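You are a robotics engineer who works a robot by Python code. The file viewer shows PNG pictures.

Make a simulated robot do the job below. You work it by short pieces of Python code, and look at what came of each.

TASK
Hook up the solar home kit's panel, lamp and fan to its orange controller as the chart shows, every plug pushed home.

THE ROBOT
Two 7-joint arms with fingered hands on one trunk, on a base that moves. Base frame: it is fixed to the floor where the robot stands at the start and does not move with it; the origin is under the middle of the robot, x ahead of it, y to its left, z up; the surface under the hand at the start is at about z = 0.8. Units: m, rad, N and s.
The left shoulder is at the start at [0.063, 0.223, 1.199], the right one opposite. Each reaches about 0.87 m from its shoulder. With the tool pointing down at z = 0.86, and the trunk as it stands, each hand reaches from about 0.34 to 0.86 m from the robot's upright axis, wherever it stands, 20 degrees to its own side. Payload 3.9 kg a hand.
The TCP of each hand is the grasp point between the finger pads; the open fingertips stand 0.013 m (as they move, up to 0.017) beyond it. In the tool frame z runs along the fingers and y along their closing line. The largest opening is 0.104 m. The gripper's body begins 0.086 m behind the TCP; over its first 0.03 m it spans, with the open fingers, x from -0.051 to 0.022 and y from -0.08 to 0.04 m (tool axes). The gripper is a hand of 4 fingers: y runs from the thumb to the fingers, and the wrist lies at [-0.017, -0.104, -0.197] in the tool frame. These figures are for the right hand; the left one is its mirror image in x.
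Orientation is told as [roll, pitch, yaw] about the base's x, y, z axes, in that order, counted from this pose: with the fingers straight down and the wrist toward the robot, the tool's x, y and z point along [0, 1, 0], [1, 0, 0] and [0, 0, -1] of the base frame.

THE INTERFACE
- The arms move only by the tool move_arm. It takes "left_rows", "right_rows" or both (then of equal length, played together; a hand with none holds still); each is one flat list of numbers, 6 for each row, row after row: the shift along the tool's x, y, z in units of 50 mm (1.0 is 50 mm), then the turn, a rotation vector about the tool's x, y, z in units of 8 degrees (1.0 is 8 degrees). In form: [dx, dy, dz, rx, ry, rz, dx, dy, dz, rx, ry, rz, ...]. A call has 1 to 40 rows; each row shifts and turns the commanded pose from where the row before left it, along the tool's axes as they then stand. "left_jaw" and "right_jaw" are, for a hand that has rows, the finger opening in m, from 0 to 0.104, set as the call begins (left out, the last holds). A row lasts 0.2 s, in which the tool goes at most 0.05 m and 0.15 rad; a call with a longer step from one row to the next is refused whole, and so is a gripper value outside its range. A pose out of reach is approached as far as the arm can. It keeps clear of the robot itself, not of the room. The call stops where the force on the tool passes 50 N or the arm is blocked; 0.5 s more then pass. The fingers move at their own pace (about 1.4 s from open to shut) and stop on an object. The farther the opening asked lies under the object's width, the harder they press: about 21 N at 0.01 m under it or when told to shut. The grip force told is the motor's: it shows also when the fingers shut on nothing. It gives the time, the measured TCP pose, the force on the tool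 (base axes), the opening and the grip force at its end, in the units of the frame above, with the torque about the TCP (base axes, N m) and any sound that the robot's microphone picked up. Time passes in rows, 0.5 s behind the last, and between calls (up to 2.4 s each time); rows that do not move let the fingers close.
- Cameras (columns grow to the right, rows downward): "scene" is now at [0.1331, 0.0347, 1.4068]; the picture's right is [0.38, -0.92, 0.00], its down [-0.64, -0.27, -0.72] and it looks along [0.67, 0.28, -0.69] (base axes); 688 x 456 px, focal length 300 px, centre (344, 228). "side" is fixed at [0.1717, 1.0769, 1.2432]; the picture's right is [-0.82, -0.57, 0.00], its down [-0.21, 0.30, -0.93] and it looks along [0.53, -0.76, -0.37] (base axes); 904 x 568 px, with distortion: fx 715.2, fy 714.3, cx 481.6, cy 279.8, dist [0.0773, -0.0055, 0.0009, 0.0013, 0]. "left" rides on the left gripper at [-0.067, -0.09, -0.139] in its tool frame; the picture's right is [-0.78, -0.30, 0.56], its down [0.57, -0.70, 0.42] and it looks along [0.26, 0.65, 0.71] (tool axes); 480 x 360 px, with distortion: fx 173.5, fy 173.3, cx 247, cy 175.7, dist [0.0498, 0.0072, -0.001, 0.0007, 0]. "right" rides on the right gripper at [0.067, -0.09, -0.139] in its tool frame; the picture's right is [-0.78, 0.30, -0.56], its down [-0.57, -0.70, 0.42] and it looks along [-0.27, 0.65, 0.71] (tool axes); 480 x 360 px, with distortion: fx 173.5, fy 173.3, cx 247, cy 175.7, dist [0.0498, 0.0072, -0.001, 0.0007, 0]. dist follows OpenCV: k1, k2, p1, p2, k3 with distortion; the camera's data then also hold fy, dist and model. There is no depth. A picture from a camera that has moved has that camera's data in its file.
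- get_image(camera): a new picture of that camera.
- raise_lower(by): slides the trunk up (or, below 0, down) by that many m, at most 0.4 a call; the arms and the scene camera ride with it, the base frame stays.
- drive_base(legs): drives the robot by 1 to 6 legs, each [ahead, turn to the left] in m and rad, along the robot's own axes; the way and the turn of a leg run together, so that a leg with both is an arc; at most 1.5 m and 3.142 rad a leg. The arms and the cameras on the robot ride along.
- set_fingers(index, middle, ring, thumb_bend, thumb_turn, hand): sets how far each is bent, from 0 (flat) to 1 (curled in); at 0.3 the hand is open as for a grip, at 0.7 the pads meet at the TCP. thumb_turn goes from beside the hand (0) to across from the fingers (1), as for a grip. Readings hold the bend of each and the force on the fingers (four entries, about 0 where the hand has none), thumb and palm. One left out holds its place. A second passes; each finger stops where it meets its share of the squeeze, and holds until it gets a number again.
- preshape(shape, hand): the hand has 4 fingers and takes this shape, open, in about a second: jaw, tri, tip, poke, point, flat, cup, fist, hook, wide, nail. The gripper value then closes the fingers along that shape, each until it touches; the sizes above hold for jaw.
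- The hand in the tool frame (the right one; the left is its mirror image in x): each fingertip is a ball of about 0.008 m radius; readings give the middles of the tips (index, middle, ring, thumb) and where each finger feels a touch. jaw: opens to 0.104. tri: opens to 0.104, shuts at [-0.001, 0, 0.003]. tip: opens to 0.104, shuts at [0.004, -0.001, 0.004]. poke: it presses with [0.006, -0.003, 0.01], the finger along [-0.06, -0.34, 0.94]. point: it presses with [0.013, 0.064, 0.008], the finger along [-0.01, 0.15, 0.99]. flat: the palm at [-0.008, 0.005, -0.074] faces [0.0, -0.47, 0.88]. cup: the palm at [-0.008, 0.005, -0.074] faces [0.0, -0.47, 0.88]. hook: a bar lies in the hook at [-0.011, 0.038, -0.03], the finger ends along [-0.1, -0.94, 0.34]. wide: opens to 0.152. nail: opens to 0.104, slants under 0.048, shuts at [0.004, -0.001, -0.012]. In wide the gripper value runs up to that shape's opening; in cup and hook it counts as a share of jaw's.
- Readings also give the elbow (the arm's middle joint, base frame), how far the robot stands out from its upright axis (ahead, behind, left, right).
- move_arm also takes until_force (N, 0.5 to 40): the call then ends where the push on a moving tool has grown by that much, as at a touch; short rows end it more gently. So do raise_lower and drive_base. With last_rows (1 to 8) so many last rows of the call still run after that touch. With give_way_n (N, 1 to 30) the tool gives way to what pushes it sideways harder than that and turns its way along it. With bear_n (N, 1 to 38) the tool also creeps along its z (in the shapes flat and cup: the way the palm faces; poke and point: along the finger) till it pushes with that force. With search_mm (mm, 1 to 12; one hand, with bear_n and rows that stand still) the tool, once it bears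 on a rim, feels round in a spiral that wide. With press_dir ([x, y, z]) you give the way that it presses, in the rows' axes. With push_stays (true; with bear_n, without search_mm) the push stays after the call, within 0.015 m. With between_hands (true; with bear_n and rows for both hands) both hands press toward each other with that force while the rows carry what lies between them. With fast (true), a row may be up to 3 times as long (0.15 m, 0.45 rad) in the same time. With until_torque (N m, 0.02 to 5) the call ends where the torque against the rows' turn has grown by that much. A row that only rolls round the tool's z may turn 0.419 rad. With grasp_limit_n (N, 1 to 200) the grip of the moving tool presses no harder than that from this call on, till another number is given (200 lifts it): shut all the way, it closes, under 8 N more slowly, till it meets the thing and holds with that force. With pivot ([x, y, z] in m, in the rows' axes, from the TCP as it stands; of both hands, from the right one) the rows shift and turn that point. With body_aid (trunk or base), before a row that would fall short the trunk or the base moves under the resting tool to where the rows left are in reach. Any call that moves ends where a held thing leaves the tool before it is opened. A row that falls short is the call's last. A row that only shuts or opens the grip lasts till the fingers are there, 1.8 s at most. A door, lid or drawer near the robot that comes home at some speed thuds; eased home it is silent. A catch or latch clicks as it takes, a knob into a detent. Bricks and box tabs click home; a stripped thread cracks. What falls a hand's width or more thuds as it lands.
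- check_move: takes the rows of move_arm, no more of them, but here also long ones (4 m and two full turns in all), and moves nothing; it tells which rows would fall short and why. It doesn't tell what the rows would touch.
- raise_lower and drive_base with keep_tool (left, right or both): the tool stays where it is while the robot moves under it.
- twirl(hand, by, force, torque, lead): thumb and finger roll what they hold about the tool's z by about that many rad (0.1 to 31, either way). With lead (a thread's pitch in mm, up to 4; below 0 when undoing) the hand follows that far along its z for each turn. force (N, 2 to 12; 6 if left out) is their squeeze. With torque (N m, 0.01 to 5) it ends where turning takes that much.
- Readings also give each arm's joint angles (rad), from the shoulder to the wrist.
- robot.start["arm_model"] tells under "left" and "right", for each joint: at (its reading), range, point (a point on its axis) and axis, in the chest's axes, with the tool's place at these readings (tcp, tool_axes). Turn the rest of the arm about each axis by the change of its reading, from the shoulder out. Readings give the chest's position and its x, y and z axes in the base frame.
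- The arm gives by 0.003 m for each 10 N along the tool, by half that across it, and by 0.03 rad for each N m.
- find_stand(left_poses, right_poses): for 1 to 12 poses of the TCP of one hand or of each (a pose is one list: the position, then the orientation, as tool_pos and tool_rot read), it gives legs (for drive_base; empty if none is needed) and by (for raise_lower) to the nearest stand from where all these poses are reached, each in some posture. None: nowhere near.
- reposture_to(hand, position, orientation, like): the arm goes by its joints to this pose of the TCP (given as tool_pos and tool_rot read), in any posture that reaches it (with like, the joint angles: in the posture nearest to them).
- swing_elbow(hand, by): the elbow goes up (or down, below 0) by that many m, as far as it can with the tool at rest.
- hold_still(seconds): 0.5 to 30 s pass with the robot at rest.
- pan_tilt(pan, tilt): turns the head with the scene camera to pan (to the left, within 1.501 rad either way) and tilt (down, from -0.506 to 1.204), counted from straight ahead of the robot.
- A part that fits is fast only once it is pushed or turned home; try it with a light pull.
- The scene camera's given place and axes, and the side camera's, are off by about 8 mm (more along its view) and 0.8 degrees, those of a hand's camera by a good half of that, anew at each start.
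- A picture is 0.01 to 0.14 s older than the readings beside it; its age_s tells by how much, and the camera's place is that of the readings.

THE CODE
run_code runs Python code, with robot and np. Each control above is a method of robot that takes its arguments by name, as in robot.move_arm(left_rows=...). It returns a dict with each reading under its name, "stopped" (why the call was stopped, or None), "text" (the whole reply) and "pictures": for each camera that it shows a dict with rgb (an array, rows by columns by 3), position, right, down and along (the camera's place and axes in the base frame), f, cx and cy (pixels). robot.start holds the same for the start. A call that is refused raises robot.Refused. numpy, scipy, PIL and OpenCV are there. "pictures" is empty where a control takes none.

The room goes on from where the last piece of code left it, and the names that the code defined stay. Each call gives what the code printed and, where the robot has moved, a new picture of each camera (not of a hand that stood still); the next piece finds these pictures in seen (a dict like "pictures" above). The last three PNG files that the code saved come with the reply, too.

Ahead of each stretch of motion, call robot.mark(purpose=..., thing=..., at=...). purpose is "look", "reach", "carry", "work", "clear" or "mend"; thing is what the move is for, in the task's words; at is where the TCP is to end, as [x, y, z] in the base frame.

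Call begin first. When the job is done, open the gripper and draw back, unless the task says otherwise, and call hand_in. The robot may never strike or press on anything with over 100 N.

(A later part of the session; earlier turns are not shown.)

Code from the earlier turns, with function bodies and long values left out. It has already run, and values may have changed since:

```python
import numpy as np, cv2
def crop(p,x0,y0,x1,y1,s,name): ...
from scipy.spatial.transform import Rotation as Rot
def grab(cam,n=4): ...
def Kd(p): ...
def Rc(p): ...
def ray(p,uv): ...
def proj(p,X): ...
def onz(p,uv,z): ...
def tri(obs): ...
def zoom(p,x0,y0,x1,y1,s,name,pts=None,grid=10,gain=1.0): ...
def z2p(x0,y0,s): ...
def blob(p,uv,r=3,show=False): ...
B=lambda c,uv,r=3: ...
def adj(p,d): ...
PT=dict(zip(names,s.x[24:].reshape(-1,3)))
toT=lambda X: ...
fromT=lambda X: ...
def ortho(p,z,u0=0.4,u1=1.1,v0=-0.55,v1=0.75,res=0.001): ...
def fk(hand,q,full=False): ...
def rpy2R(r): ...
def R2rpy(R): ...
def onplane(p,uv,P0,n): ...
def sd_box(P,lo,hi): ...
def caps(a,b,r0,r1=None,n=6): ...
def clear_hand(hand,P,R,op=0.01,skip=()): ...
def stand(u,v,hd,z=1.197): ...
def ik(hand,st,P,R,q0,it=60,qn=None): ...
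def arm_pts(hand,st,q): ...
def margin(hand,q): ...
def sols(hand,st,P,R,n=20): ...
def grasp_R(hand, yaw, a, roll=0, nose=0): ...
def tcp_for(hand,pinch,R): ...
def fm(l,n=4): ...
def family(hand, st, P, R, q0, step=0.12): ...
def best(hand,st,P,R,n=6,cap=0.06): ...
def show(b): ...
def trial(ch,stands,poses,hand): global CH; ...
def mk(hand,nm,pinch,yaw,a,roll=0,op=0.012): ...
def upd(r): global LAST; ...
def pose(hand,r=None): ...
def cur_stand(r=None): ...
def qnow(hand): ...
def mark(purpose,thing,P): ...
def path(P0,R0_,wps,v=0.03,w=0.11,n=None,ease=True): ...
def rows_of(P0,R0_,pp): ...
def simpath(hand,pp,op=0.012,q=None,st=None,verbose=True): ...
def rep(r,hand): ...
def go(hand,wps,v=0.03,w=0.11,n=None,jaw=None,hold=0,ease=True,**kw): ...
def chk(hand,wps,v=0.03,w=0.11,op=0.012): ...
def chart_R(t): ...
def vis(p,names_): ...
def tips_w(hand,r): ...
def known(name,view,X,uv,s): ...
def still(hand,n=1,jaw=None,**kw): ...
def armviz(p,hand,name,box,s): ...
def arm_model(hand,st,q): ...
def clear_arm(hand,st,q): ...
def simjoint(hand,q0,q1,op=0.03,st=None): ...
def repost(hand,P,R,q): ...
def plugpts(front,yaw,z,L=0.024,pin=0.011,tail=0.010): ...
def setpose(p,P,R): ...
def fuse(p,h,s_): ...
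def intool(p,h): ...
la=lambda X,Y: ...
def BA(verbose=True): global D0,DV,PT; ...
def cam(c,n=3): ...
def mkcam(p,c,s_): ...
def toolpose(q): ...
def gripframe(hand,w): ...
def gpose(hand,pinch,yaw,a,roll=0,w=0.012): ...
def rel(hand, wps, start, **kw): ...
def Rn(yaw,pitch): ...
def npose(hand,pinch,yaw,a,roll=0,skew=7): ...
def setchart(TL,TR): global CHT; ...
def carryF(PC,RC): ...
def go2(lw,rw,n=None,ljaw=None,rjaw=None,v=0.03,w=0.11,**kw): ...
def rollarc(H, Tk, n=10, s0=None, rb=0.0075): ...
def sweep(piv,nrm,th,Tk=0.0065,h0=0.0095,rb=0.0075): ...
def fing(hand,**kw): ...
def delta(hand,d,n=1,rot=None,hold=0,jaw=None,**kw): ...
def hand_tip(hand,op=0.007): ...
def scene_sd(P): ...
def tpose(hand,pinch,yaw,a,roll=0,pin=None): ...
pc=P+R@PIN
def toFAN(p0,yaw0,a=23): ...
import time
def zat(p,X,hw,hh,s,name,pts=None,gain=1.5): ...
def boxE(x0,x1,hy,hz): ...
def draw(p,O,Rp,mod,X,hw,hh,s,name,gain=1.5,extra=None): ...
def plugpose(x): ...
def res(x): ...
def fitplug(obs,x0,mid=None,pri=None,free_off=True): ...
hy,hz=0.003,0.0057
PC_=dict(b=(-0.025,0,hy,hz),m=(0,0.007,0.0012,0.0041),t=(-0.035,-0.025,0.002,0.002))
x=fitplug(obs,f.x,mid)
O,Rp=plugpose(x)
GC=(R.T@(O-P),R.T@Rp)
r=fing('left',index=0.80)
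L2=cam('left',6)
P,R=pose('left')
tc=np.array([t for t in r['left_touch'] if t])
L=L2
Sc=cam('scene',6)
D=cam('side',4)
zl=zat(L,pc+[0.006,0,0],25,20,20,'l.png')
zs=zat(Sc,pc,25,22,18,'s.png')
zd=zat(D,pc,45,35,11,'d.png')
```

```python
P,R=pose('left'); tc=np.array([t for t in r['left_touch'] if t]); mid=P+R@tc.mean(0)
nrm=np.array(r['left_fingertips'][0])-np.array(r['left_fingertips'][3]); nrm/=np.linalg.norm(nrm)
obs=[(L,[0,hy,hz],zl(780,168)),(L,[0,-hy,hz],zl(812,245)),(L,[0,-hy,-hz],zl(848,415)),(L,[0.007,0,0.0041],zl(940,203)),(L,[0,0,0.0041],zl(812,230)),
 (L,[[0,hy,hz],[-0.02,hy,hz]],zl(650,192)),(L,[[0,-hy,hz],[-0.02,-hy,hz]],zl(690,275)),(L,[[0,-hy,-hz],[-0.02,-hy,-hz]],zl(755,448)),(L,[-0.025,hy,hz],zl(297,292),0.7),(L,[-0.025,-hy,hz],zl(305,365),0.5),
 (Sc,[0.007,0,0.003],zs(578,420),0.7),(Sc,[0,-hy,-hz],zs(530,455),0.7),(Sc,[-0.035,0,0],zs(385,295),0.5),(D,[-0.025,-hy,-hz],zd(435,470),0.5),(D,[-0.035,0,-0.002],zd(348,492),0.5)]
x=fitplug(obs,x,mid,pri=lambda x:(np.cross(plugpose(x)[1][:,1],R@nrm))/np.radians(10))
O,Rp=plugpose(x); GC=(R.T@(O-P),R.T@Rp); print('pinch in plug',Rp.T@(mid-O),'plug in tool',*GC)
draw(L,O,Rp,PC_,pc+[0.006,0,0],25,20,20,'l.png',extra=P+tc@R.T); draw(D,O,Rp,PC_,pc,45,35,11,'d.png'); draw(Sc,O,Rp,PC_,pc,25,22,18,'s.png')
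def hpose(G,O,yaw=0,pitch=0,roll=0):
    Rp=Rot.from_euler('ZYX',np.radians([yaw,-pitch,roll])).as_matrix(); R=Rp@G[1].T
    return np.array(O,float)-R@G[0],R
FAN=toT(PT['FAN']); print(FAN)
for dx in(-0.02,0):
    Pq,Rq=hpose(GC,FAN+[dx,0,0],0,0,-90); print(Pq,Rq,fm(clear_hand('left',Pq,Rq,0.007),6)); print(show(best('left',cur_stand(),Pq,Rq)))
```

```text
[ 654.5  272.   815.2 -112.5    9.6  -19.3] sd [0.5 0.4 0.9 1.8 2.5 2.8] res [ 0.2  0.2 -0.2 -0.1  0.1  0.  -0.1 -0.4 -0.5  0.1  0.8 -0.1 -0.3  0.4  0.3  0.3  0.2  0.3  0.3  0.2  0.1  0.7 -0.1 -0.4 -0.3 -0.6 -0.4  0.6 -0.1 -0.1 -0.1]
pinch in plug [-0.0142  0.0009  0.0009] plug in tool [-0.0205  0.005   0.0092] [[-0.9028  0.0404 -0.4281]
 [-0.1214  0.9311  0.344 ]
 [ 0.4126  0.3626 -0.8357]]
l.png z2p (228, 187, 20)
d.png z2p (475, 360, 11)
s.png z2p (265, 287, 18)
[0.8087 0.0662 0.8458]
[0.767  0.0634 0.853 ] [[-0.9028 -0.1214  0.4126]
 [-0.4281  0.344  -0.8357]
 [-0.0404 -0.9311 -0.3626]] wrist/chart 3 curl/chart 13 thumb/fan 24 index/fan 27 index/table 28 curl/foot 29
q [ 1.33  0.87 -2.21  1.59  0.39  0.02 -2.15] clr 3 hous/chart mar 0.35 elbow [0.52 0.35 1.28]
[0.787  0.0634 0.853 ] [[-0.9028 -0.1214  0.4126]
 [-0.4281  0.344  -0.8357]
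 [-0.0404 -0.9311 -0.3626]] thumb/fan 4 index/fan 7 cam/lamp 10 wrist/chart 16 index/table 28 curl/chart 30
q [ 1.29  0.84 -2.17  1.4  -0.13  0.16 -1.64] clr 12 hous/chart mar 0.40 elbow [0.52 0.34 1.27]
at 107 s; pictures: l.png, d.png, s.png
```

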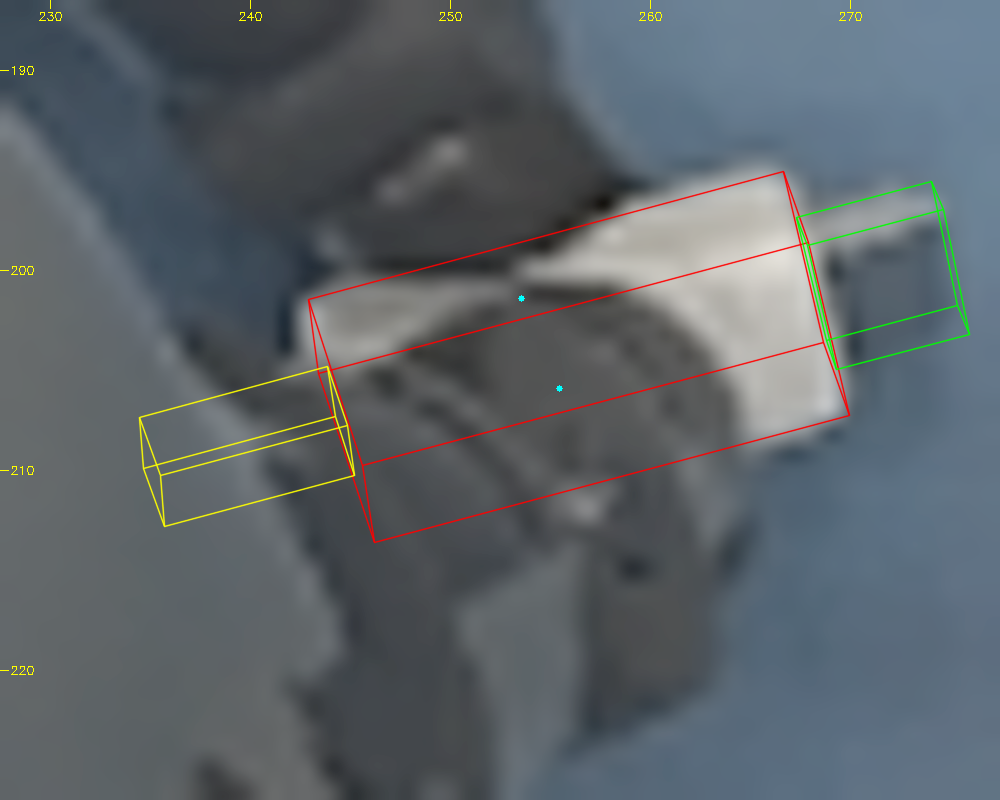

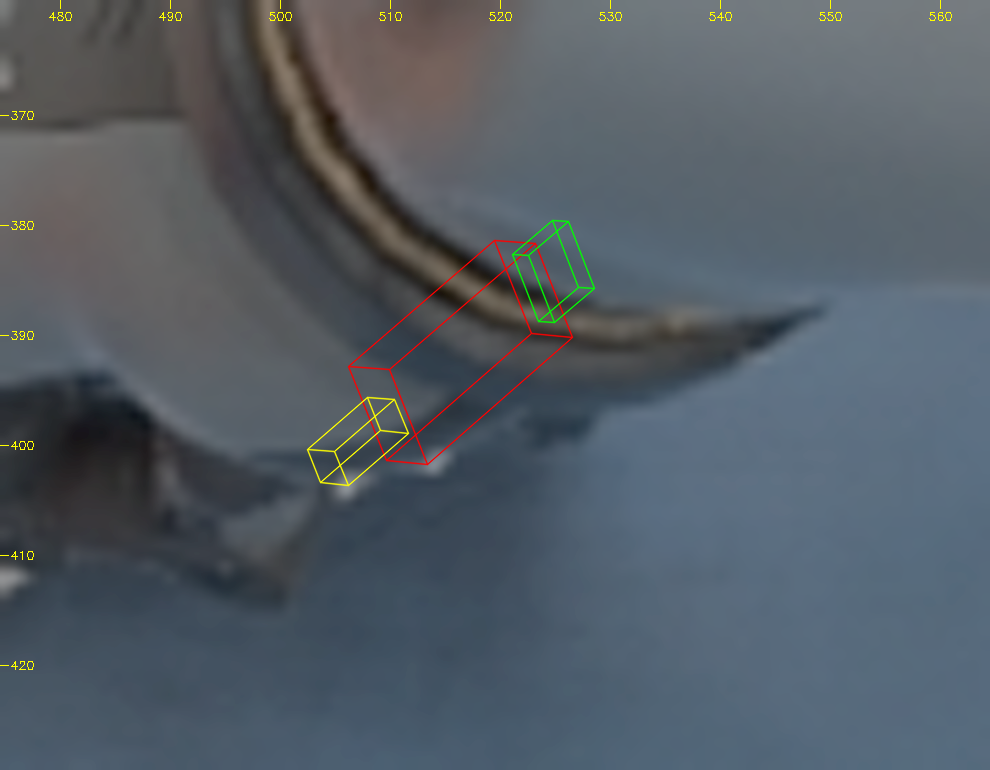

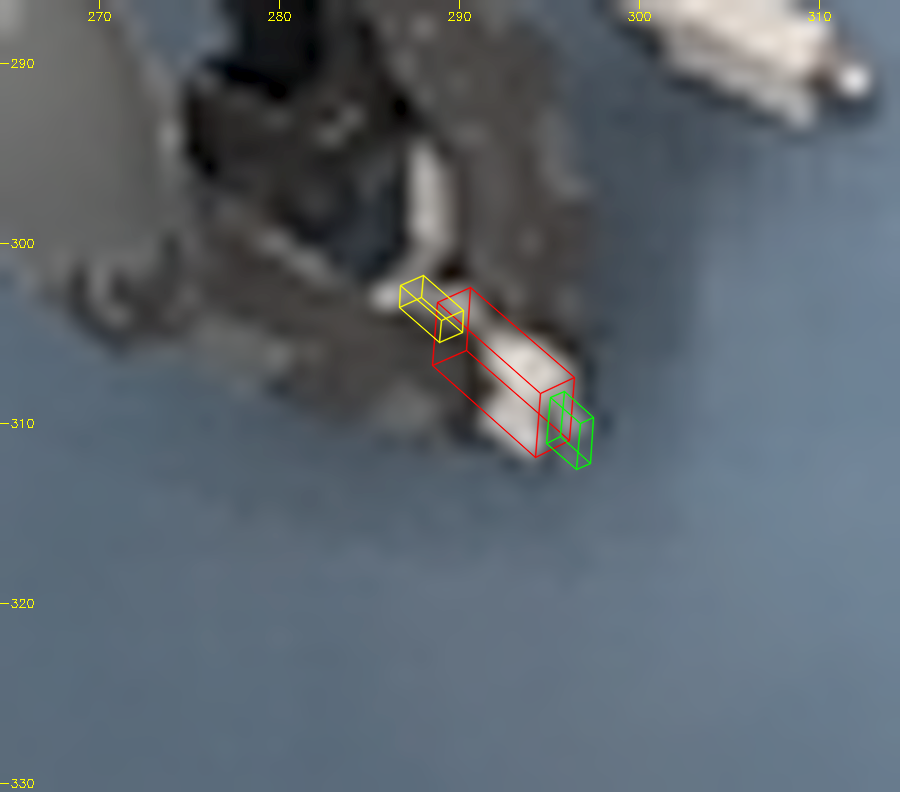

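```python
st=cur_stand()
Pq,Rq=hpose(GC,FAN+[-0.011,0,0],0,0,-90)
print(fm(clear_hand('left',Pq,Rq,0.007),6))
ss=sols('left',st,Pq,Rq,8); allq=[]
for q in ss:
    if any(np.abs(q-a).max()<0.25 for a in allq): continue
    fam=family('left',st,Pq,Rq,q,0.25); allq+=fam
    print('--')
    for q in sorted(fam,key=lambda q:q[2])[::2]: print(np.round(q,2),clear_arm('left',st,q),np.round(arm_pts('left',st,q)[3],2))
def trace(hand,pp,q=None,st=None,every=1,op=0.007):
    q=qnow(hand) if q is None else q; st=st or cur_stand()
    for i,(P,R) in enumerate(pp):
        q,ok=ik(hand,st,P,R,q)
        if i%every==0 or i==len(pp)-1 or not ok: print(i,ok,np.round(q,2),clear_arm(hand,st,q),fm(clear_hand(hand,P,R,op),3),np.round(arm_pts(hand,st,q)[3],2))
    return q
wps=[hpose(GC,[0.67,0.262,0.86],-98,5,-28),hpose(GC,[0.735,0.225,0.885],-40,0,-60),hpose(GC,[0.775,0.16,0.875],-10,0,-86),hpose(GC,[0.79,0.10,0.856],-2,0,-90),hpose(GC,FAN+[-0.014,0,0],0,0,-90)]
P0,R0_=pose('left'); pp=path(P0,R0_,wps); trace('left',pp)
```

```text
wrist/chart 8 thumb/fan 15 index/fan 18 curl/chart 21 cam/lamp 21 index/table 28
--
[ 0.83  0.93 -1.42  1.66  1.18 -0.53  2.96] (-0.0389, 'hous/chart') [0.46 0.38 1.2 ]
[ 0.59  0.84 -1.08  1.65  1.09 -0.73  2.81] (-0.0405, 'hous/chart') [0.43 0.38 1.15]
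[ 0.39  0.67 -0.78  1.63  0.97 -0.94  2.66] (-0.04, 'hous/chart') [0.39 0.35 1.09]
[ 0.26  0.43 -0.5   1.6   0.8  -1.13  2.48] (-0.0366, 'hous/chart') [0.36 0.3  1.05]
[ 0.2   0.16 -0.26  1.56  0.59 -1.29  2.29] (-0.0389, 'hous/chart') [0.34 0.23 1.03]
[ 0.2  -0.11 -0.01  1.52  0.36 -1.4   2.07] (-0.0368, 'fore/chart') [0.34 0.16 1.03]
[ 0.29 -0.35  0.27  1.48  0.12 -1.45  1.86] (-0.0319, 'fore/chart') [0.36 0.1  1.05]
--
[ 1.34  0.85 -2.23  1.55  0.38  0.05 -2.11] (0.0081, 'hous/chart') [0.52 0.34 1.29]
[ 1.33  0.85 -2.22  1.51  0.2   0.07 -1.94] (0.007, 'hous/chart') [0.52 0.34 1.28]
[ 1.31  0.86 -2.2   1.48  0.02  0.1  -1.78] (0.0052, 'hous/chart') [0.52 0.34 1.28]
[ 1.28  0.87 -2.16  1.44 -0.16  0.13 -1.62] (0.0035, 'hous/chart') [0.52 0.35 1.27]
[ 1.25  0.87 -2.11  1.41 -0.34  0.17 -1.47] (0.0019, 'hous/chart') [0.52 0.35 1.27]
[ 1.25  0.9  -2.01  1.66  1.15 -0.17 -2.97] (-0.0231, 'hous/chart') [0.51 0.35 1.27]
[ 1.1   0.91 -1.84  1.32 -0.88  0.31 -1.09] (-0.0014, 'hous/chart') [0.5  0.36 1.24]
[ 0.94  0.91 -1.57  1.29 -1.2   0.44 -0.93] (-0.0024, 'hous/chart') [0.48 0.37 1.21]
[ 0.75  0.87 -1.25  1.28 -1.47  0.6  -0.87] (-0.0028, 'hous/chart') [0.45 0.38 1.18]
[ 0.56  0.78 -0.91  1.27 -1.72  0.77 -0.87] (-0.0027, 'hous/chart') [0.43 0.37 1.13]
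[ 0.4   0.62 -0.59  1.27 -1.96  0.95 -0.94] (-0.0024, 'hous/chart') [0.4  0.34 1.09]
[ 0.28  0.42 -0.29  1.29 -2.21  1.12 -1.05] (-0.0017, 'hous/chart') [0.37 0.3  1.06]
[ 0.22  0.18 -0.01  1.32 -2.46  1.27 -1.2 ] (-0.0006, 'hous/chart') [0.35 0.24 1.03]
[ 0.21 -0.07  0.26  1.36 -2.72  1.38 -1.38] (0.001, 'hous/chart') [0.35 0.18 1.03]
--
[ 1.65  0.52 -2.51  1.32 -2.41 -0.26  1.13] (0.0077, 'hous/chart') [0.56 0.23 1.34]
[ 1.61  0.59 -2.39  1.39 -2.78 -0.17  1.41] (0.003, 'hous/chart') [0.56 0.25 1.33]
0 True [ 0.94  1.33 -2.04  1.57  0.83  0.46  1.19] (0.1189, 'hous/table') thumb/table 11 index/table 11 curl/table 19 [0.4  0.45 1.27]
1 True [ 0.95  1.39 -2.    1.68  0.88  0.33  1.18] (0.14, 'hous/table') index/table 23 thumb/table 24 curl/table 32 [0.39 0.46 1.29]
2 True [ 0.91  1.46 -1.86  1.8   0.98  0.13  1.12] (0.1676, 'hous/table') index/table 37 thumb/table 39 curl/table 48 [0.38 0.46 1.3 ]
3 True [ 0.73  1.49 -1.59  1.87  1.   -0.06  1.14] (0.1782, 'hous/chart') index/table 47 thumb/table 50 curl/table 58 [0.36 0.47 1.29]
4 True [ 0.67  1.49 -1.48  1.89  0.97 -0.15  1.25] (0.1697, 'hous/chart') index/table 52 thumb/table 56 curl/table 62 [0.35 0.47 1.29]
5 True [ 0.63  1.48 -1.42  1.9   0.95 -0.24  1.37] (0.1608, 'hous/chart') index/table 55 thumb/table 60 curl/table 63 [0.35 0.47 1.28]
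6 True [ 0.62  1.47 -1.38  1.92  0.95 -0.32  1.48] (0.1516, 'hous/chart') index/table 57 thumb/table 63 curl/table 65 [0.35 0.47 1.28]
7 True [ 0.63  1.45 -1.36  1.92  0.96 -0.39  1.57] (0.142, 'hous/chart') index/table 59 curl/table 67 thumb/table 67 [0.36 0.47 1.28]
8 True [ 0.64  1.44 -1.34  1.93  0.98 -0.47  1.66] (0.1322, 'hous/chart') index/table 62 curl/table 69 thumb/table 70 [0.36 0.47 1.27]
9 True [ 0.65  1.42 -1.33  1.93  1.01 -0.54  1.75] (0.1222, 'hous/chart') index/table 64 curl/table 71 thumb/table 73 [0.37 0.47 1.27]
10 True [ 0.67  1.4  -1.31  1.93  1.05 -0.61  1.83] (0.1121, 'hous/chart') index/table 66 index/ctl 72 curl/table 74 [0.37 0.46 1.27]
11 True [ 0.69  1.38 -1.3   1.93  1.09 -0.68  1.91] (0.1021, 'hous/chart') index/table 68 index/ctl 70 curl/table 76 [0.38 0.46 1.27]
12 True [ 0.71  1.36 -1.29  1.92  1.13 -0.75  1.99] (0.0921, 'hous/chart') index/ctl 68 index/table 71 index/lamp 78 [0.38 0.46 1.27]
13 True [ 0.73  1.33 -1.28  1.9   1.17 -0.81  2.07] (0.0808, 'hous/chart') index/ctl 66 index/table 72 index/lamp 73 [0.39 0.45 1.26]
14 True [ 0.73  1.31 -1.26  1.88  1.23 -0.81  2.11] (0.0742, 'hous/chart') index/ctl 63 index/lamp 67 index/table 72 [0.4  0.45 1.26]
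15 True [ 0.73  1.28 -1.25  1.85  1.29 -0.8   2.16] (0.0674, 'hous/chart') index/ctl 61 index/lamp 61 index/table 70 [0.4  0.45 1.25]
16 True [ 0.73  1.25 -1.23  1.83  1.34 -0.79  2.21] (0.0607, 'hous/chart') index/lamp 56 index/ctl 59 thumb/lamp 64 [0.4  0.44 1.24]
17 True [ 0.72  1.22 -1.21  1.8   1.39 -0.77  2.27] (0.0543, 'hous/chart') index/lamp 52 thumb/lamp 58 index/ctl 59 [0.41 0.44 1.24]
18 True [ 0.71  1.2  -1.2   1.78  1.43 -0.76  2.32] (0.048, 'hous/chart') index/lamp 48 thumb/lamp 51 index/ctl 59 [0.41 0.44 1.23]
19 True [ 0.7   1.16 -1.18  1.76  1.46 -0.73  2.39] (0.0401, 'hous/chart') index/lamp 43 thumb/lamp 44 index/table 59 [0.41 0.43 1.22]
20 True [ 0.69  1.12 -1.18  1.74  1.44 -0.7   2.48] (0.0263, 'hous/chart') thumb/lamp 37 index/lamp 37 thumb/fan 49 [0.42 0.43 1.21]
21 True [ 0.69  1.06 -1.2   1.73  1.35 -0.66  2.62] (0.0061, 'hous/chart') thumb/fan 31 index/lamp 35 index/fan 36 [0.42 0.42 1.2 ]
22 True [ 0.69  0.99 -1.21  1.71  1.25 -0.63  2.75] (-0.0134, 'hous/chart') thumb/fan 23 index/fan 26 wrist/chart 30 [0.43 0.4  1.19]
23 True [ 0.69  0.93 -1.23  1.69  1.17 -0.63  2.84] (-0.0288, 'hous/chart') wrist/chart 15 thumb/fan 20 index/fan 22 [0.44 0.39 1.18]
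24 True [ 0.69  0.9  -1.23  1.67  1.13 -0.64  2.89] (-0.0371, 'hous/chart') wrist/chart 6 curl/chart 18 thumb/fan 18 [0.44 0.38 1.17]
at 107 s; pictures: none, as the robot has not moved
```

```python
def Gmod(dr,da=0):
    pin=np.array([-0.0142,0,0]); pt=GC[0]+GC[1]@pin
    Rm=GC[1]@Rot.from_euler('x',np.radians(-dr)).as_matrix()@Rot.from_euler('y',np.radians(da)).as_matrix()
    return pt-Rm@pin+np.array([0,-0.007*abs(dr)/15,0]),Rm
for dr in(0,-8,-14,-20):
    G=Gmod(dr); print('in-grip roll',np.degrees(np.arcsin(G[1][2,1])))
    Pq,Rq=hpose(G,FAN+[-0.011,0,0],0,0,-90); Ph,Rh=hpose(G,FAN,0,0,-90)
    print(fm(clear_hand('left',Pq,Rq,0.007),4),'|',fm(clear_hand('left',Ph,Rh,0.007),4))
    ss=sols('left',st,Pq,Rq,8); allq=[]
    for q in ss:
        if any(np.abs(q-a).max()<0.25 for a in allq): continue
        fam=family('left',st,Pq,Rq,q,0.25); allq+=fam
        print('--')
        for q in sorted(fam,key=lambda q:q[2])[::3]: print(np.round(q,2),clear_arm('left',st,q),np.round(arm_pts('left',st,q)[3],2))
```

```text
in-grip roll 21.258413132243117
wrist/chart 8 thumb/fan 15 index/fan 18 curl/chart 21 | thumb/fan 4 index/fan 7 cam/lamp 10 wrist/chart 16
--
[ 1.64  0.59 -2.5   1.64  1.98  0.19  2.94] (-0.0392, 'hous/chart') [0.56 0.25 1.34]
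[ 1.57  0.68 -2.32  1.6   2.39  0.02  2.42] (-0.0388, 'hous/chart') [0.55 0.28 1.33]
[ 1.57  0.66 -2.29  1.52  2.83 -0.06  1.99] (-0.0283, 'fore/chart') [0.56 0.27 1.33]
--
[ 1.34  0.85 -2.23  1.55  0.38  0.05 -2.12] (0.0081, 'hous/chart') [0.52 0.34 1.29]
[ 1.35  0.85 -2.21  1.61  0.73 -0.01 -2.46] (0.0003, 'hous/chart') [0.52 0.34 1.29]
[ 1.28  0.87 -2.16  1.44 -0.16  0.13 -1.62] (0.0035, 'hous/chart') [0.52 0.35 1.27]
[ 1.21  0.88 -2.04  1.37 -0.52  0.21 -1.33] (0.0005, 'hous/chart') [0.51 0.35 1.26]
[ 1.1   0.91 -1.85  1.32 -0.88  0.31 -1.09] (-0.0014, 'hous/chart') [0.5  0.36 1.24]
[ 0.85  0.9  -1.42  1.28 -1.34  0.52 -0.89] (-0.0026, 'hous/chart') [0.47 0.38 1.19]
[ 0.56  0.78 -0.92  1.27 -1.72  0.77 -0.87] (-0.0027, 'hous/chart') [0.43 0.37 1.13]
[ 0.34  0.53 -0.44  1.28 -2.08  1.03 -0.99] (-0.0021, 'hous/chart') [0.38 0.32 1.07]
[ 0.22  0.18 -0.01  1.32 -2.46  1.26 -1.2 ] (-0.0006, 'hous/chart') [0.35 0.24 1.03]
[ 0.23 -0.18  0.38  1.39 -2.83  1.41 -1.46] (0.0019, 'hous/chart') [0.35 0.15 1.03]
in-grip roll 14.048545280293778
thumb/fan 16 index/fan 18 curl/chart 19 index/table 21 | thumb/fan 5 index/fan 7 cam/lamp 10 index/table 21
--
[ 1.38  0.81 -2.27  1.6   1.32  0.16 -2.97] (-0.0042, 'hous/chart') [0.53 0.33 1.29]
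[ 1.26  0.87 -2.15  1.56  0.84  0.13 -2.6 ] (0.0168, 'hous/chart') [0.52 0.35 1.27]
[ 1.16  0.9  -2.06  1.46  0.29  0.17 -2.13] (0.0329, 'hous/chart') [0.5  0.36 1.25]
[ 1.04  0.91 -1.88  1.36 -0.26  0.25 -1.69] (0.0277, 'hous/chart') [0.49 0.37 1.23]
[ 0.86  0.91 -1.57  1.27 -0.79  0.39 -1.34] (0.0243, 'hous/chart') [0.46 0.38 1.19]
[ 0.62  0.84 -1.13  1.21 -1.26  0.59 -1.15] (0.0228, 'hous/chart') [0.43 0.37 1.15]
[ 0.4   0.65 -0.66  1.19 -1.68  0.84 -1.11] (0.0226, 'hous/chart') [0.39 0.35 1.09]
[ 0.25  0.36 -0.2   1.21 -2.09  1.1  -1.21] (0.0233, 'hous/chart') [0.36 0.29 1.05]
[ 0.21  0.01  0.23  1.26 -2.49  1.32 -1.41] (0.0249, 'hous/chart') [0.35 0.2  1.03]
[ 0.29 -0.28  0.61  1.32 -2.83  1.45 -1.63] (0.0271, 'hous/chart') [0.36 0.13 1.04]
--
[ 1.37  0.8  -2.05  1.46  2.83 -0.17  1.8 ] (-0.0148, 'fore/chart') [0.53 0.32 1.29]
[ 1.31  0.85 -1.99  1.54  2.4  -0.13  2.17] (-0.0259, 'hous/chart') [0.53 0.34 1.28]
[ 1.18  0.91 -1.88  1.6   1.84 -0.15  2.61] (-0.036, 'hous/chart') [0.51 0.36 1.26]
[ 0.85  0.94 -1.45  1.61  1.49 -0.39  2.7 ] (-0.0329, 'hous/chart') [0.46 0.38 1.2 ]
[ 0.5   0.8  -0.95  1.59  1.27 -0.7   2.59] (-0.0366, 'hous/chart') [0.41 0.37 1.13]
[ 0.26  0.49 -0.51  1.56  1.01 -1.02  2.4 ] (-0.0355, 'hous/chart') [0.36 0.31 1.06]
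[ 0.19  0.09 -0.13  1.51  0.69 -1.3   2.15] (-0.0335, 'fore/chart') [0.34 0.21 1.03]
[ 0.28 -0.28  0.28  1.45  0.33 -1.46  1.85] (-0.0379, 'fore/chart') [0.36 0.12 1.04]
--
[ 1.57  0.54 -2.54  1.22 -2.2  -0.44  0.93] (0.0287, 'fore/chart') [0.56 0.25 1.31]
[ 1.49  0.66 -2.3   1.29 -2.63 -0.31  1.17] (0.0191, 'fore/chart') [0.55 0.28 1.31]
in-grip roll 8.605985361356973
index/table 14 curl/foot 16 thumb/fan 16 curl/chart 17 | thumb/fan 5 index/fan 7 index/table 14 curl/table 17
--
[ 1.2   0.85 -1.86  1.4   2.83 -0.27  1.68] (0.0097, 'fore/chart') [0.52 0.34 1.26]
[ 1.06  0.91 -1.69  1.5   2.31 -0.26  2.08] (-0.0109, 'hous/chart') [0.49 0.37 1.23]
[ 0.8   0.92 -1.37  1.54  1.8  -0.38  2.38] (-0.0191, 'hous/chart') [0.46 0.38 1.19]
[ 0.47  0.78 -0.9   1.54  1.45 -0.66  2.41] (-0.0192, 'hous/chart') [0.4  0.37 1.12]
[ 0.25  0.48 -0.47  1.51  1.14 -0.99  2.29] (-0.0177, 'hous/chart') [0.36 0.31 1.06]
[ 0.19  0.09 -0.08  1.46  0.8  -1.28  2.08] (-0.013, 'fore/chart') [0.34 0.22 1.03]
[ 0.3  -0.27  0.34  1.41  0.44 -1.47  1.81] (-0.0233, 'fore/chart') [0.36 0.12 1.04]
--
[ 1.43 -0.35  2.34  1.19 -0.74 -1.31  0.98] (-0.0225, 'fore/chart') [0.52 0.06 1.22]
--
[ 1.48  0.64 -2.54  1.53  1.5   0.48 -2.94] (0.0124, 'hous/chart') [0.55 0.28 1.3 ]
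[ 1.27  0.83 -2.22  1.51  1.04  0.29 -2.74] (0.0229, 'hous/chart') [0.52 0.34 1.27]
[ 1.1   0.89 -2.02  1.44  0.48  0.26 -2.34] (0.0463, 'hous/chart') [0.5  0.36 1.24]
[ 0.95  0.91 -1.8   1.33 -0.07  0.31 -1.92] (0.0485, 'hous/chart') [0.48 0.37 1.21]
[ 0.76  0.88 -1.49  1.23 -0.6   0.43 -1.57] (0.0446, 'hous/chart') [0.45 0.38 1.17]
[ 0.55  0.79 -1.07  1.16 -1.09  0.61 -1.35] (0.0425, 'hous/chart') [0.42 0.37 1.13]
[ 0.36  0.6  -0.61  1.12 -1.55  0.84 -1.27] (0.0419, 'hous/chart') [0.39 0.34 1.08]
[ 0.24  0.32 -0.16  1.13 -1.98  1.1  -1.33] (0.0424, 'hous/chart') [0.36 0.28 1.04]
[ 0.23 -0.    0.29  1.18 -2.41  1.32 -1.49] (0.0438, 'hous/chart') [0.35 0.2  1.03]
[ 0.34 -0.31  0.75  1.26 -2.81  1.47 -1.71] (0.0339, 'fore/chart') [0.37 0.12 1.04]
--
[ 1.5   0.54 -2.54  1.15 -2.13 -0.57  0.87] (0.0399, 'hous/lamp') [0.56 0.25 1.3 ]
[ 1.38  0.71 -2.2   1.23 -2.65 -0.4   1.12] (0.0356, 'fore/chart') [0.54 0.3  1.28]
in-grip roll 3.146769178039714
curl/foot 7 curl/table 7 index/table 7 palm/foot 12 | thumb/fan 5 curl/table 7 index/table 7 index/fan 8
--
[ 1.29 -0.37  2.14  1.14 -0.55 -1.44  1.04] (-0.0299, 'fore/chart') [0.51 0.06 1.19]
[ 1.44 -0.19  2.54  1.09 -0.85 -1.31  0.91] (-0.0166, 'fore/chart') [0.53 0.09 1.23]
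--
[ 1.42  0.55 -2.5   1.07 -2.13 -0.68  0.85] (0.04, 'hous/lamp') [0.55 0.26 1.27]
[ 1.28  0.73 -2.12  1.15 -2.65 -0.51  1.07] (0.0464, 'hous/lamp') [0.53 0.31 1.26]
--
[ 1.04  0.87 -1.67  1.33  2.81 -0.38  1.6 ] (0.0327, 'hous/chart') [0.5  0.36 1.22]
[ 0.83  0.9  -1.39  1.42  2.27 -0.4   1.96] (0.0118, 'hous/chart') [0.46 0.38 1.19]
[ 0.55  0.82 -1.    1.46  1.79 -0.57  2.19] (0.0034, 'hous/chart') [0.42 0.38 1.14]
[ 0.3   0.57 -0.56  1.45  1.41 -0.87  2.2 ] (0.0032, 'hous/chart') [0.37 0.33 1.07]
[ 0.2   0.21 -0.16  1.42  1.05 -1.18  2.07] (0.0075, 'hous/chart') [0.35 0.25 1.03]
[ 0.26 -0.15  0.26  1.37  0.67 -1.42  1.85] (-0.0044, 'fore/chart') [0.36 0.16 1.03]
[ 0.43 -0.37  0.65  1.32  0.36 -1.53  1.64] (-0.018, 'fore/chart') [0.39 0.1  1.06]
--
[ 1.41  0.63 -2.54  1.45  1.42  0.61 -2.86] (0.03, 'hous/chart') [0.55 0.29 1.28]
[ 1.19  0.82 -2.18  1.43  0.93  0.42 -2.66] (0.0406, 'hous/chart') [0.51 0.34 1.25]
[ 0.99  0.88 -1.91  1.34  0.39  0.38 -2.3 ] (0.0618, 'hous/chart') [0.48 0.37 1.21]
[ 0.8   0.87 -1.62  1.23 -0.15  0.43 -1.93] (0.0658, 'hous/chart') [0.46 0.37 1.18]
[ 0.6   0.81 -1.25  1.13 -0.67  0.56 -1.64] (0.0626, 'hous/chart') [0.43 0.37 1.14]
[ 0.42  0.67 -0.82  1.06 -1.16  0.75 -1.46] (0.0608, 'hous/chart') [0.4  0.35 1.1 ]
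[ 0.28  0.44 -0.36  1.04 -1.63  0.98 -1.42] (0.0604, 'hous/chart') [0.37 0.3  1.06]
[ 0.23  0.15  0.1   1.06 -2.09  1.21 -1.49] (0.0611, 'hous/chart') [0.36 0.24 1.03]
[ 0.29 -0.15  0.56  1.12 -2.52  1.41 -1.65] (0.0505, 'fore/chart') [0.36 0.16 1.03]
[ 0.42 -0.34  0.95  1.19 -2.83  1.51 -1.82] (0.0307, 'fore/chart') [0.38 0.11 1.05]
at 107 s; pictures: none, as the robot has not moved
```

```python
def wpsF(G): return [hpose(G,[0.67,0.262,0.86],-98,5,-20),hpose(G,[0.735,0.225,0.885],-40,0,-56),hpose(G,[0.775,0.16,0.875],-10,0,-86),hpose(G,[0.79,0.10,0.856],-2,0,-90),hpose(G,FAN+[-0.012,0,0],0,0,-90)]
for dr in(-8,-14,-18):
  G=Gmod(dr); print('in-grip roll',np.degrees(np.arcsin(G[1][2,1])))
  for du,dz in[(0,-0.2),(0,-0.1),(0,0),(0,0.1),(0,0.17),(0.05,0),(-0.06,0)]:
    s2=(st[0]+[du,0,dz],st[1]); q,ok=ik('left',s2,P0,R0_,qnow('left'))
    pp=path(P0,R0_,wpsF(G))
    for P,R in pp: q,ok=ik('left',s2,P,R,q)
    fam=family('left',s2,P,R,q,0.25) if ok else [q]
    qb=max(fam,key=lambda q:clear_arm('left',s2,q)[0]+0.05*min(0.3,margin('left',q)))
    print(du,dz,ok,np.round(q,2),clear_arm('left',s2,q),'| best',np.round(qb,2),clear_arm('left',s2,qb))
```

```text
in-grip roll 14.048545280293778
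0 -0.2 True [ 1.94  1.09 -2.26  1.94  2.57 -0.23  2.32] (-0.033, 'hous/chart') | best [ 0.35  0.61 -0.33  1.99  1.08 -1.4   2.73] (-0.0317, 'hous/chart')
0 -0.1 True [ 1.64  0.97 -2.16  1.79  2.53 -0.13  2.22] (-0.0291, 'hous/chart') | best [ 1.64  0.97 -2.16  1.79  2.53 -0.13  2.22] (-0.0291, 'hous/chart')
0 0 True [ 0.84  0.94 -1.44  1.62  1.48 -0.39  2.7 ] (-0.0326, 'hous/chart') | best [ 1.33  0.83 -2.01  1.52  2.56 -0.14  2.04] (-0.0245, 'fore/chart')
0 0.1 True [ 0.54  0.61 -1.06  1.2   1.47 -0.55  2.28] (-0.0314, 'hous/chart') | best [ 1.03  0.62 -1.82  1.08  2.66 -0.27  1.72] (-0.0131, 'fore/chart')
0 0.17 False [ 1.13  0.3  -2.54  1.07  1.94  0.4   2.97] (-0.0155, 'hous/chart') | best [ 1.13  0.3  -2.54  1.07  1.94  0.4   2.97] (-0.0155, 'hous/chart')
0.05 0 True [ 0.34  0.87 -0.91  1.78  1.12 -0.69  2.69] (-0.0332, 'hous/chart') | best [ 0.03  0.24 -0.27  1.72  0.76 -1.23  2.26] (-0.031, 'hous/chart')
-0.06 0 True [ 1.25  0.73 -1.86  1.22  2.53 -0.34  2.  ] (-0.0255, 'fore/chart') | best [ 1.25  0.73 -1.86  1.22  2.53 -0.34  2.  ] (-0.0255, 'fore/chart')
in-grip roll 8.605985361356973
0 -0.2 True [ 1.82  1.15 -2.15  1.88  2.79 -0.28  2.06] (-0.0103, 'hous/chart') | best [ 0.34  0.72 -0.36  1.97  1.23 -1.24  2.71] (-0.0145, 'hous/chart')
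0 -0.1 True [ 1.49  1.03 -2.    1.71  2.75 -0.22  1.92] (-0.0039, 'hous/chart') | best [ 1.45  1.06 -1.95  1.74  2.57 -0.21  2.07] (-0.0112, 'hous/chart')
0 0 True [ 1.16  0.87 -1.81  1.44  2.67 -0.26  1.8 ] (0.0029, 'hous/chart') | best [ 1.16  0.87 -1.81  1.44  2.67 -0.26  1.8 ] (0.0029, 'hous/chart')
0 0.1 False [ 1.29  0.43 -2.54  1.33  1.92  0.51  2.97] (-0.0094, 'hous/chart') | best [ 1.29  0.43 -2.54  1.33  1.92  0.51  2.97] (-0.0094, 'hous/chart')
0 0.17 False [ 1.1   0.31 -2.54  1.07  1.93  0.49  2.97] (-0.005, 'hous/chart') | best [ 1.1   0.31 -2.54  1.07  1.93  0.49  2.97] (-0.005, 'hous/chart')
0.05 0 True [ 1.11  0.99 -1.84  1.71  2.19 -0.09  2.22] (-0.0164, 'hous/chart') | best [ 1.2   0.95 -1.9   1.61  2.83 -0.14  1.65] (0.012, 'hous/chart')
-0.06 0 True [ 0.87  0.76 -1.31  1.23  2.02 -0.53  2.14] (-0.0141, 'hous/chart') | best [ 1.1   0.74 -1.66  1.15  2.55 -0.44  1.86] (-0.0007, 'fore/chart')
in-grip roll 4.967680514753392
0 -0.2 True [ 1.71  1.19 -2.04  1.86  2.83 -0.31  1.97] (0.0051, 'hous/chart') | best [ 0.82  1.25 -1.06  1.99  1.75 -0.61  2.7 ] (-0.0032, 'hous/chart')
0 -0.1 True [ 1.37  1.06 -1.88  1.67  2.8  -0.28  1.82] (0.0126, 'hous/chart') | best [ 1.32  1.08 -1.81  1.7   2.62 -0.27  1.97] (0.0052, 'hous/chart')
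0 0 False [ 1.51  0.61 -2.54  1.64  1.89  0.54  2.97] (-0.0056, 'hous/chart') | best [ 1.51  0.61 -2.54  1.64  1.89  0.54  2.97] (-0.0056, 'hous/chart')
0 0.1 False [ 1.26  0.44 -2.54  1.32  1.91  0.57  2.97] (-0.0036, 'hous/chart') | best [ 1.26  0.44 -2.54  1.32  1.91  0.57  2.97] (-0.0036, 'hous/chart')
0 0.17 False [ 1.09  0.32 -2.54  1.08  1.93  0.56  2.97] (0.0013, 'hous/chart') | best [ 1.09  0.32 -2.54  1.08  1.93  0.56  2.97] (0.0013, 'hous/chart')
0.05 0 True [ 1.07  0.97 -1.76  1.57  2.79 -0.22  1.61] (0.0252, 'hous/chart') | best [ 1.07  0.97 -1.76  1.57  2.79 -0.22  1.61] (0.0252, 'hous/chart')
-0.06 0 False [ 1.42  0.81 -2.28  1.48  1.74  0.24  2.97] (0.0214, 'hous/chart') | best [ 1.42  0.81 -2.28  1.48  1.74  0.24  2.97] (0.0214, 'hous/chart')
at 107 s; pictures: none, as the robot has not moved
```

```python
print(st)
import itertools
def endfam(G,s2,q):
    # best posture of the kind that the direct path leads to (q5+q7 > 2)
    P,R=hpose(G,FAN+[-0.012,0,0],0,0,-90); out=[]
    for q0 in([0.8,0.9,-1.4,1.5,1.6,-0.5,2.3],[1.1,0.87,-1.7,1.4,2.7,-0.3,1.7]):
        q,ok=ik('left',s2,P,R,q0)
        if ok and not any(np.abs(q-a).max()<0.3 for a in out): out+=family('left',s2,P,R,q,0.35)
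    out=[q for q in out if q[4]+q[6]>2]
    if not out: return None
    sc=[min(clear_arm('left',s2,q)[0],0.035)+0.05*min(0.4,margin('left',q))+0.04*min(0.5,abs(q[5])) for q in out]
    q=out[int(np.argmax(sc))]; return max(sc),q,clear_arm('left',s2,q)
t0=time.time()
for dr in(0,-14):
  G=Gmod(dr); res_=[]
  for u,v,hd,z in itertools.product([0.19],[-0.03,0.15,0.35,0.5],[-45,-20,0],[1.1,1.3]):
    e=endfam(G,stand(u,v,hd,z),None)
    if e: res_.append((round(e[0],3),u,v,hd,z,np.round(e[1],2),e[2]))
  for e in sorted(res_,key=lambda e:-e[0])[:10]: print(dr,*e)
print(time.time()-t0)
```

```text
(array([ 0.187 , -0.0271,  1.3045]), array([[ 1.    , -0.0008,  0.0002],
       [ 0.0008,  1.    ,  0.0002],
       [-0.0002, -0.0001,  1.    ]]))
0 0.007 0.19 -0.03 -20 1.3 [-0.09  0.04  0.21  1.84  0.5  -1.43  2.14] (-0.0335, 'hous/chart')
0 0.006 0.19 -0.03 -45 1.3 [-0.41  0.03  0.63  2.02  0.72 -1.39  2.11] (-0.0343, 'fore/chart')
0 0.003 0.19 -0.03 0 1.3 [ 0.18 -0.06 -0.06  1.56  0.41 -1.4   2.12] (-0.0342, 'fore/chart')
0 0.001 0.19 0.15 -45 1.3 [-0.32  0.12  0.13  2.    0.41 -1.2   2.59] (-0.0395, 'hous/chart')
0 0.0 0.19 0.15 -20 1.3 [ 0.04  0.07 -0.25  1.7   0.32 -1.22  2.6 ] (-0.0396, 'hous/chart')
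0 -0.002 0.19 0.15 0 1.3 [ 0.35 -0.01 -0.58  1.38  0.41 -1.14  2.64] (-0.0405, 'hous/chart')
0 -0.006 0.19 -0.03 0 1.1 [ 0.35  0.3  -0.21  1.99  0.75 -1.73  2.62] (-0.0401, 'hous/chart')
0 -0.009 0.19 0.15 -20 1.1 [ 0.24  0.09 -0.18  2.09  0.38 -1.76  2.79] (-0.0399, 'hous/chart')
0 -0.009 0.19 0.35 -45 1.3 [ 0.1  -0.14  0.02  1.6   0.02 -1.16  2.77] (-0.0401, 'hous/chart')
0 -0.01 0.19 0.15 0 1.1 [ 0.5  -0.03 -0.47  1.77  0.44 -1.65  2.8 ] (-0.0397, 'hous/chart')
-14 0.036 0.19 -0.03 -45 1.3 [-0.8   1.36 -0.05  1.81  2.56 -0.27  1.65] (0.0103, 'fore/chart')
-14 0.027 0.19 -0.03 0 1.3 [ 0.17  0.13 -0.11  1.5   0.84 -1.27  2.11] (-0.0132, 'fore/chart')
-14 0.026 0.19 -0.03 -20 1.3 [-0.1   0.1   0.29  1.75  0.84 -1.36  2.05] (-0.0141, 'fore/chart')
-14 0.023 0.19 -0.03 -45 1.1 [ 1.13  2.49 -1.9   2.24  2.83 -0.42  1.73] (0.0046, 'fore/chart')
-14 0.023 0.19 0.15 -45 1.3 [-0.43  0.36  0.07  1.95  0.81 -0.86  2.6 ] (-0.0173, 'hous/chart')
-14 0.022 0.19 -0.03 0 1.1 [ 0.27  0.38 -0.15  1.97  1.02 -1.52  2.59] (-0.0177, 'hous/chart')
-14 0.022 0.19 0.15 -20 1.3 [ 0.01  0.33 -0.35  1.7   0.72 -0.92  2.63] (-0.0168, 'hous/chart')
-14 0.021 0.19 0.15 0 1.3 [ 0.33  0.11 -0.6   1.38  0.75 -0.94  2.53] (-0.0187, 'hous/chart')
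-14 0.02 0.19 -0.03 -20 1.1 [-0.28  1.65 -0.08  2.21  1.8  -0.51  2.72] (-0.0143, 'hous/chart')
-14 0.02 0.19 0.15 0 1.1 [ 0.36 -0.1  -0.35  1.81  0.53 -1.52  2.67] (-0.0157, 'hous/chart')
5.980679750442505
at 107 s; pictures: none, as the robot has not moved
```

```python
r=fing('left',index=0.80,thumb_bend=0.725)
```

```text
tips [-0.0067, 0.0035, 0.0008] [-0.007, -0.0144, 0.0039] bend [0.72, 0.93, 0.95, 0.69, 0.97] open 0.0034 ff [1.5, 0.0, 0.0, 0.1, 1.5, 0.0] touch [[-0.0068, -0.0015, 0.0017], None, None, [-0.0063, -0.009, 0.0033]] grip 1.6 None
at 108 s; pictures: scene, left, side
```

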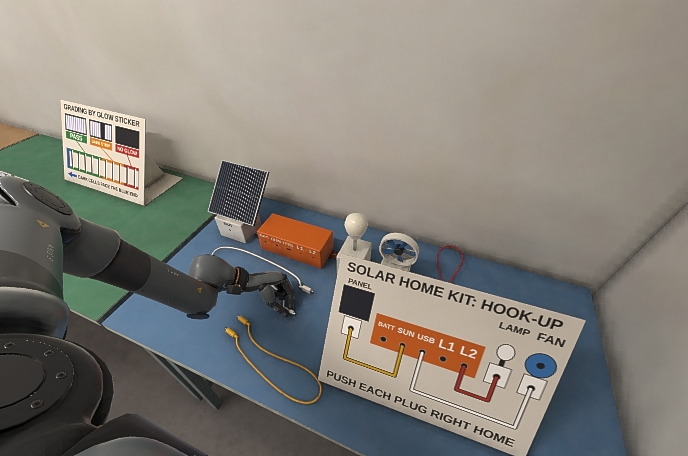

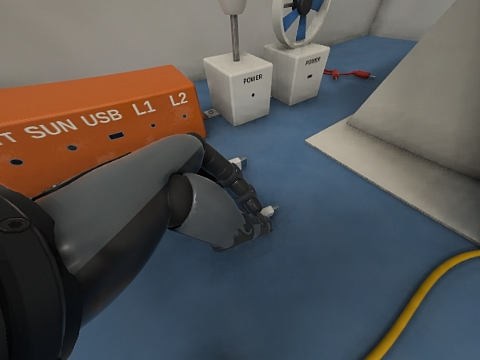

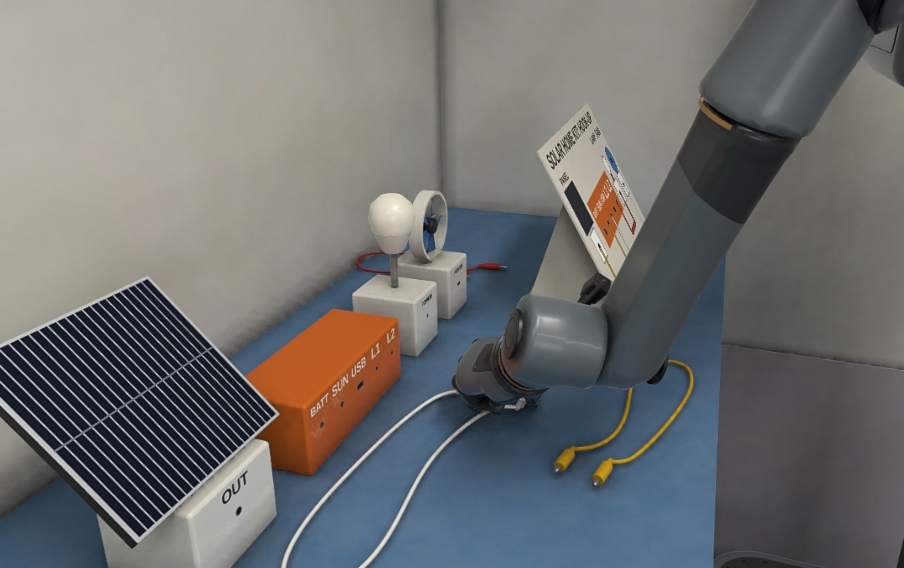

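```python
g=robot.get_image(camera='left'); print([k for k in g.keys()]); print(g['text'][:1500])
L=cam('left',6); zl=zat(L,pc,25,20,20,'l.png')
```

```text
['stopped', 'text', 'taken', 'pictures']
taken
l.png z2p (231, 191, 20)
at 108 s; pictures: l.png
```

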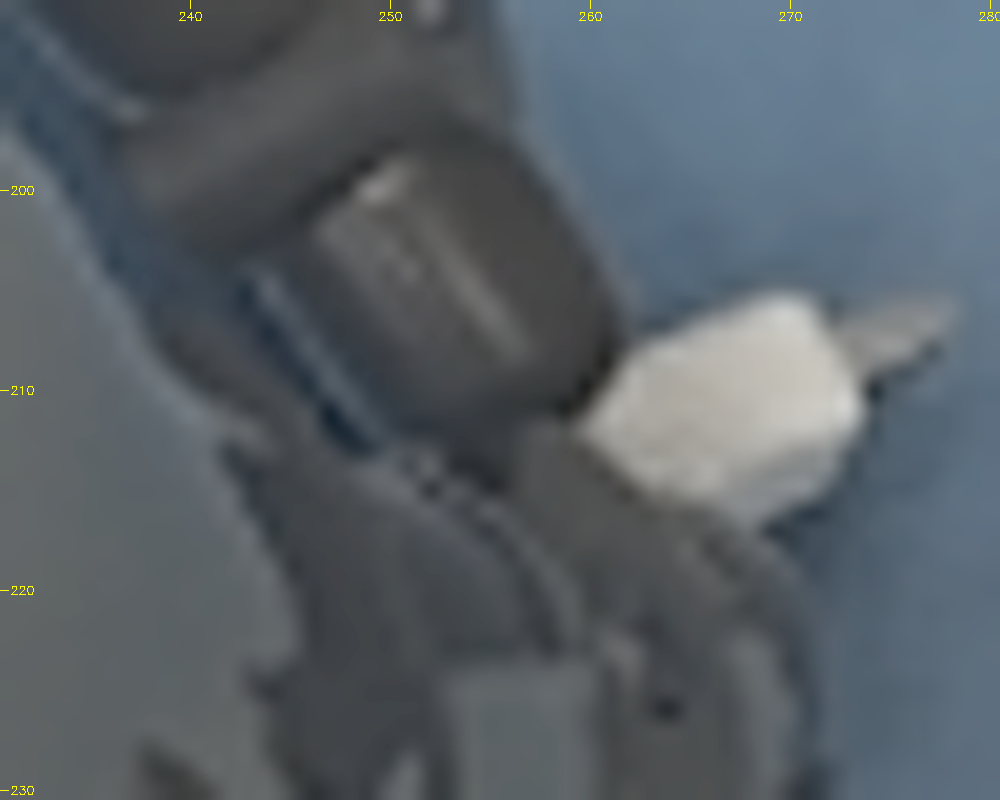

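```python
r=fing('left',thumb_bend=0.73)
L=cam('left',6); zl=zat(L,pc,25,20,20,'l.png')
```

```text
tips [-0.0079, 0.014, 0.0037] [-0.0067, -0.0022, -0.0002] bend [0.66, 0.93, 0.95, 0.72, 0.98] open 0.0005 ff [13.6, 0.1, 0.1, 0.0, 13.5, 0.0] touch [[-0.0076, 0.0098, 0.0022], None, None, [-0.0074, 0.0019, 0.0011]] grip 13.3 None
l.png z2p (231, 191, 20)
at 109 s; pictures: scene, left, side, l.png
```

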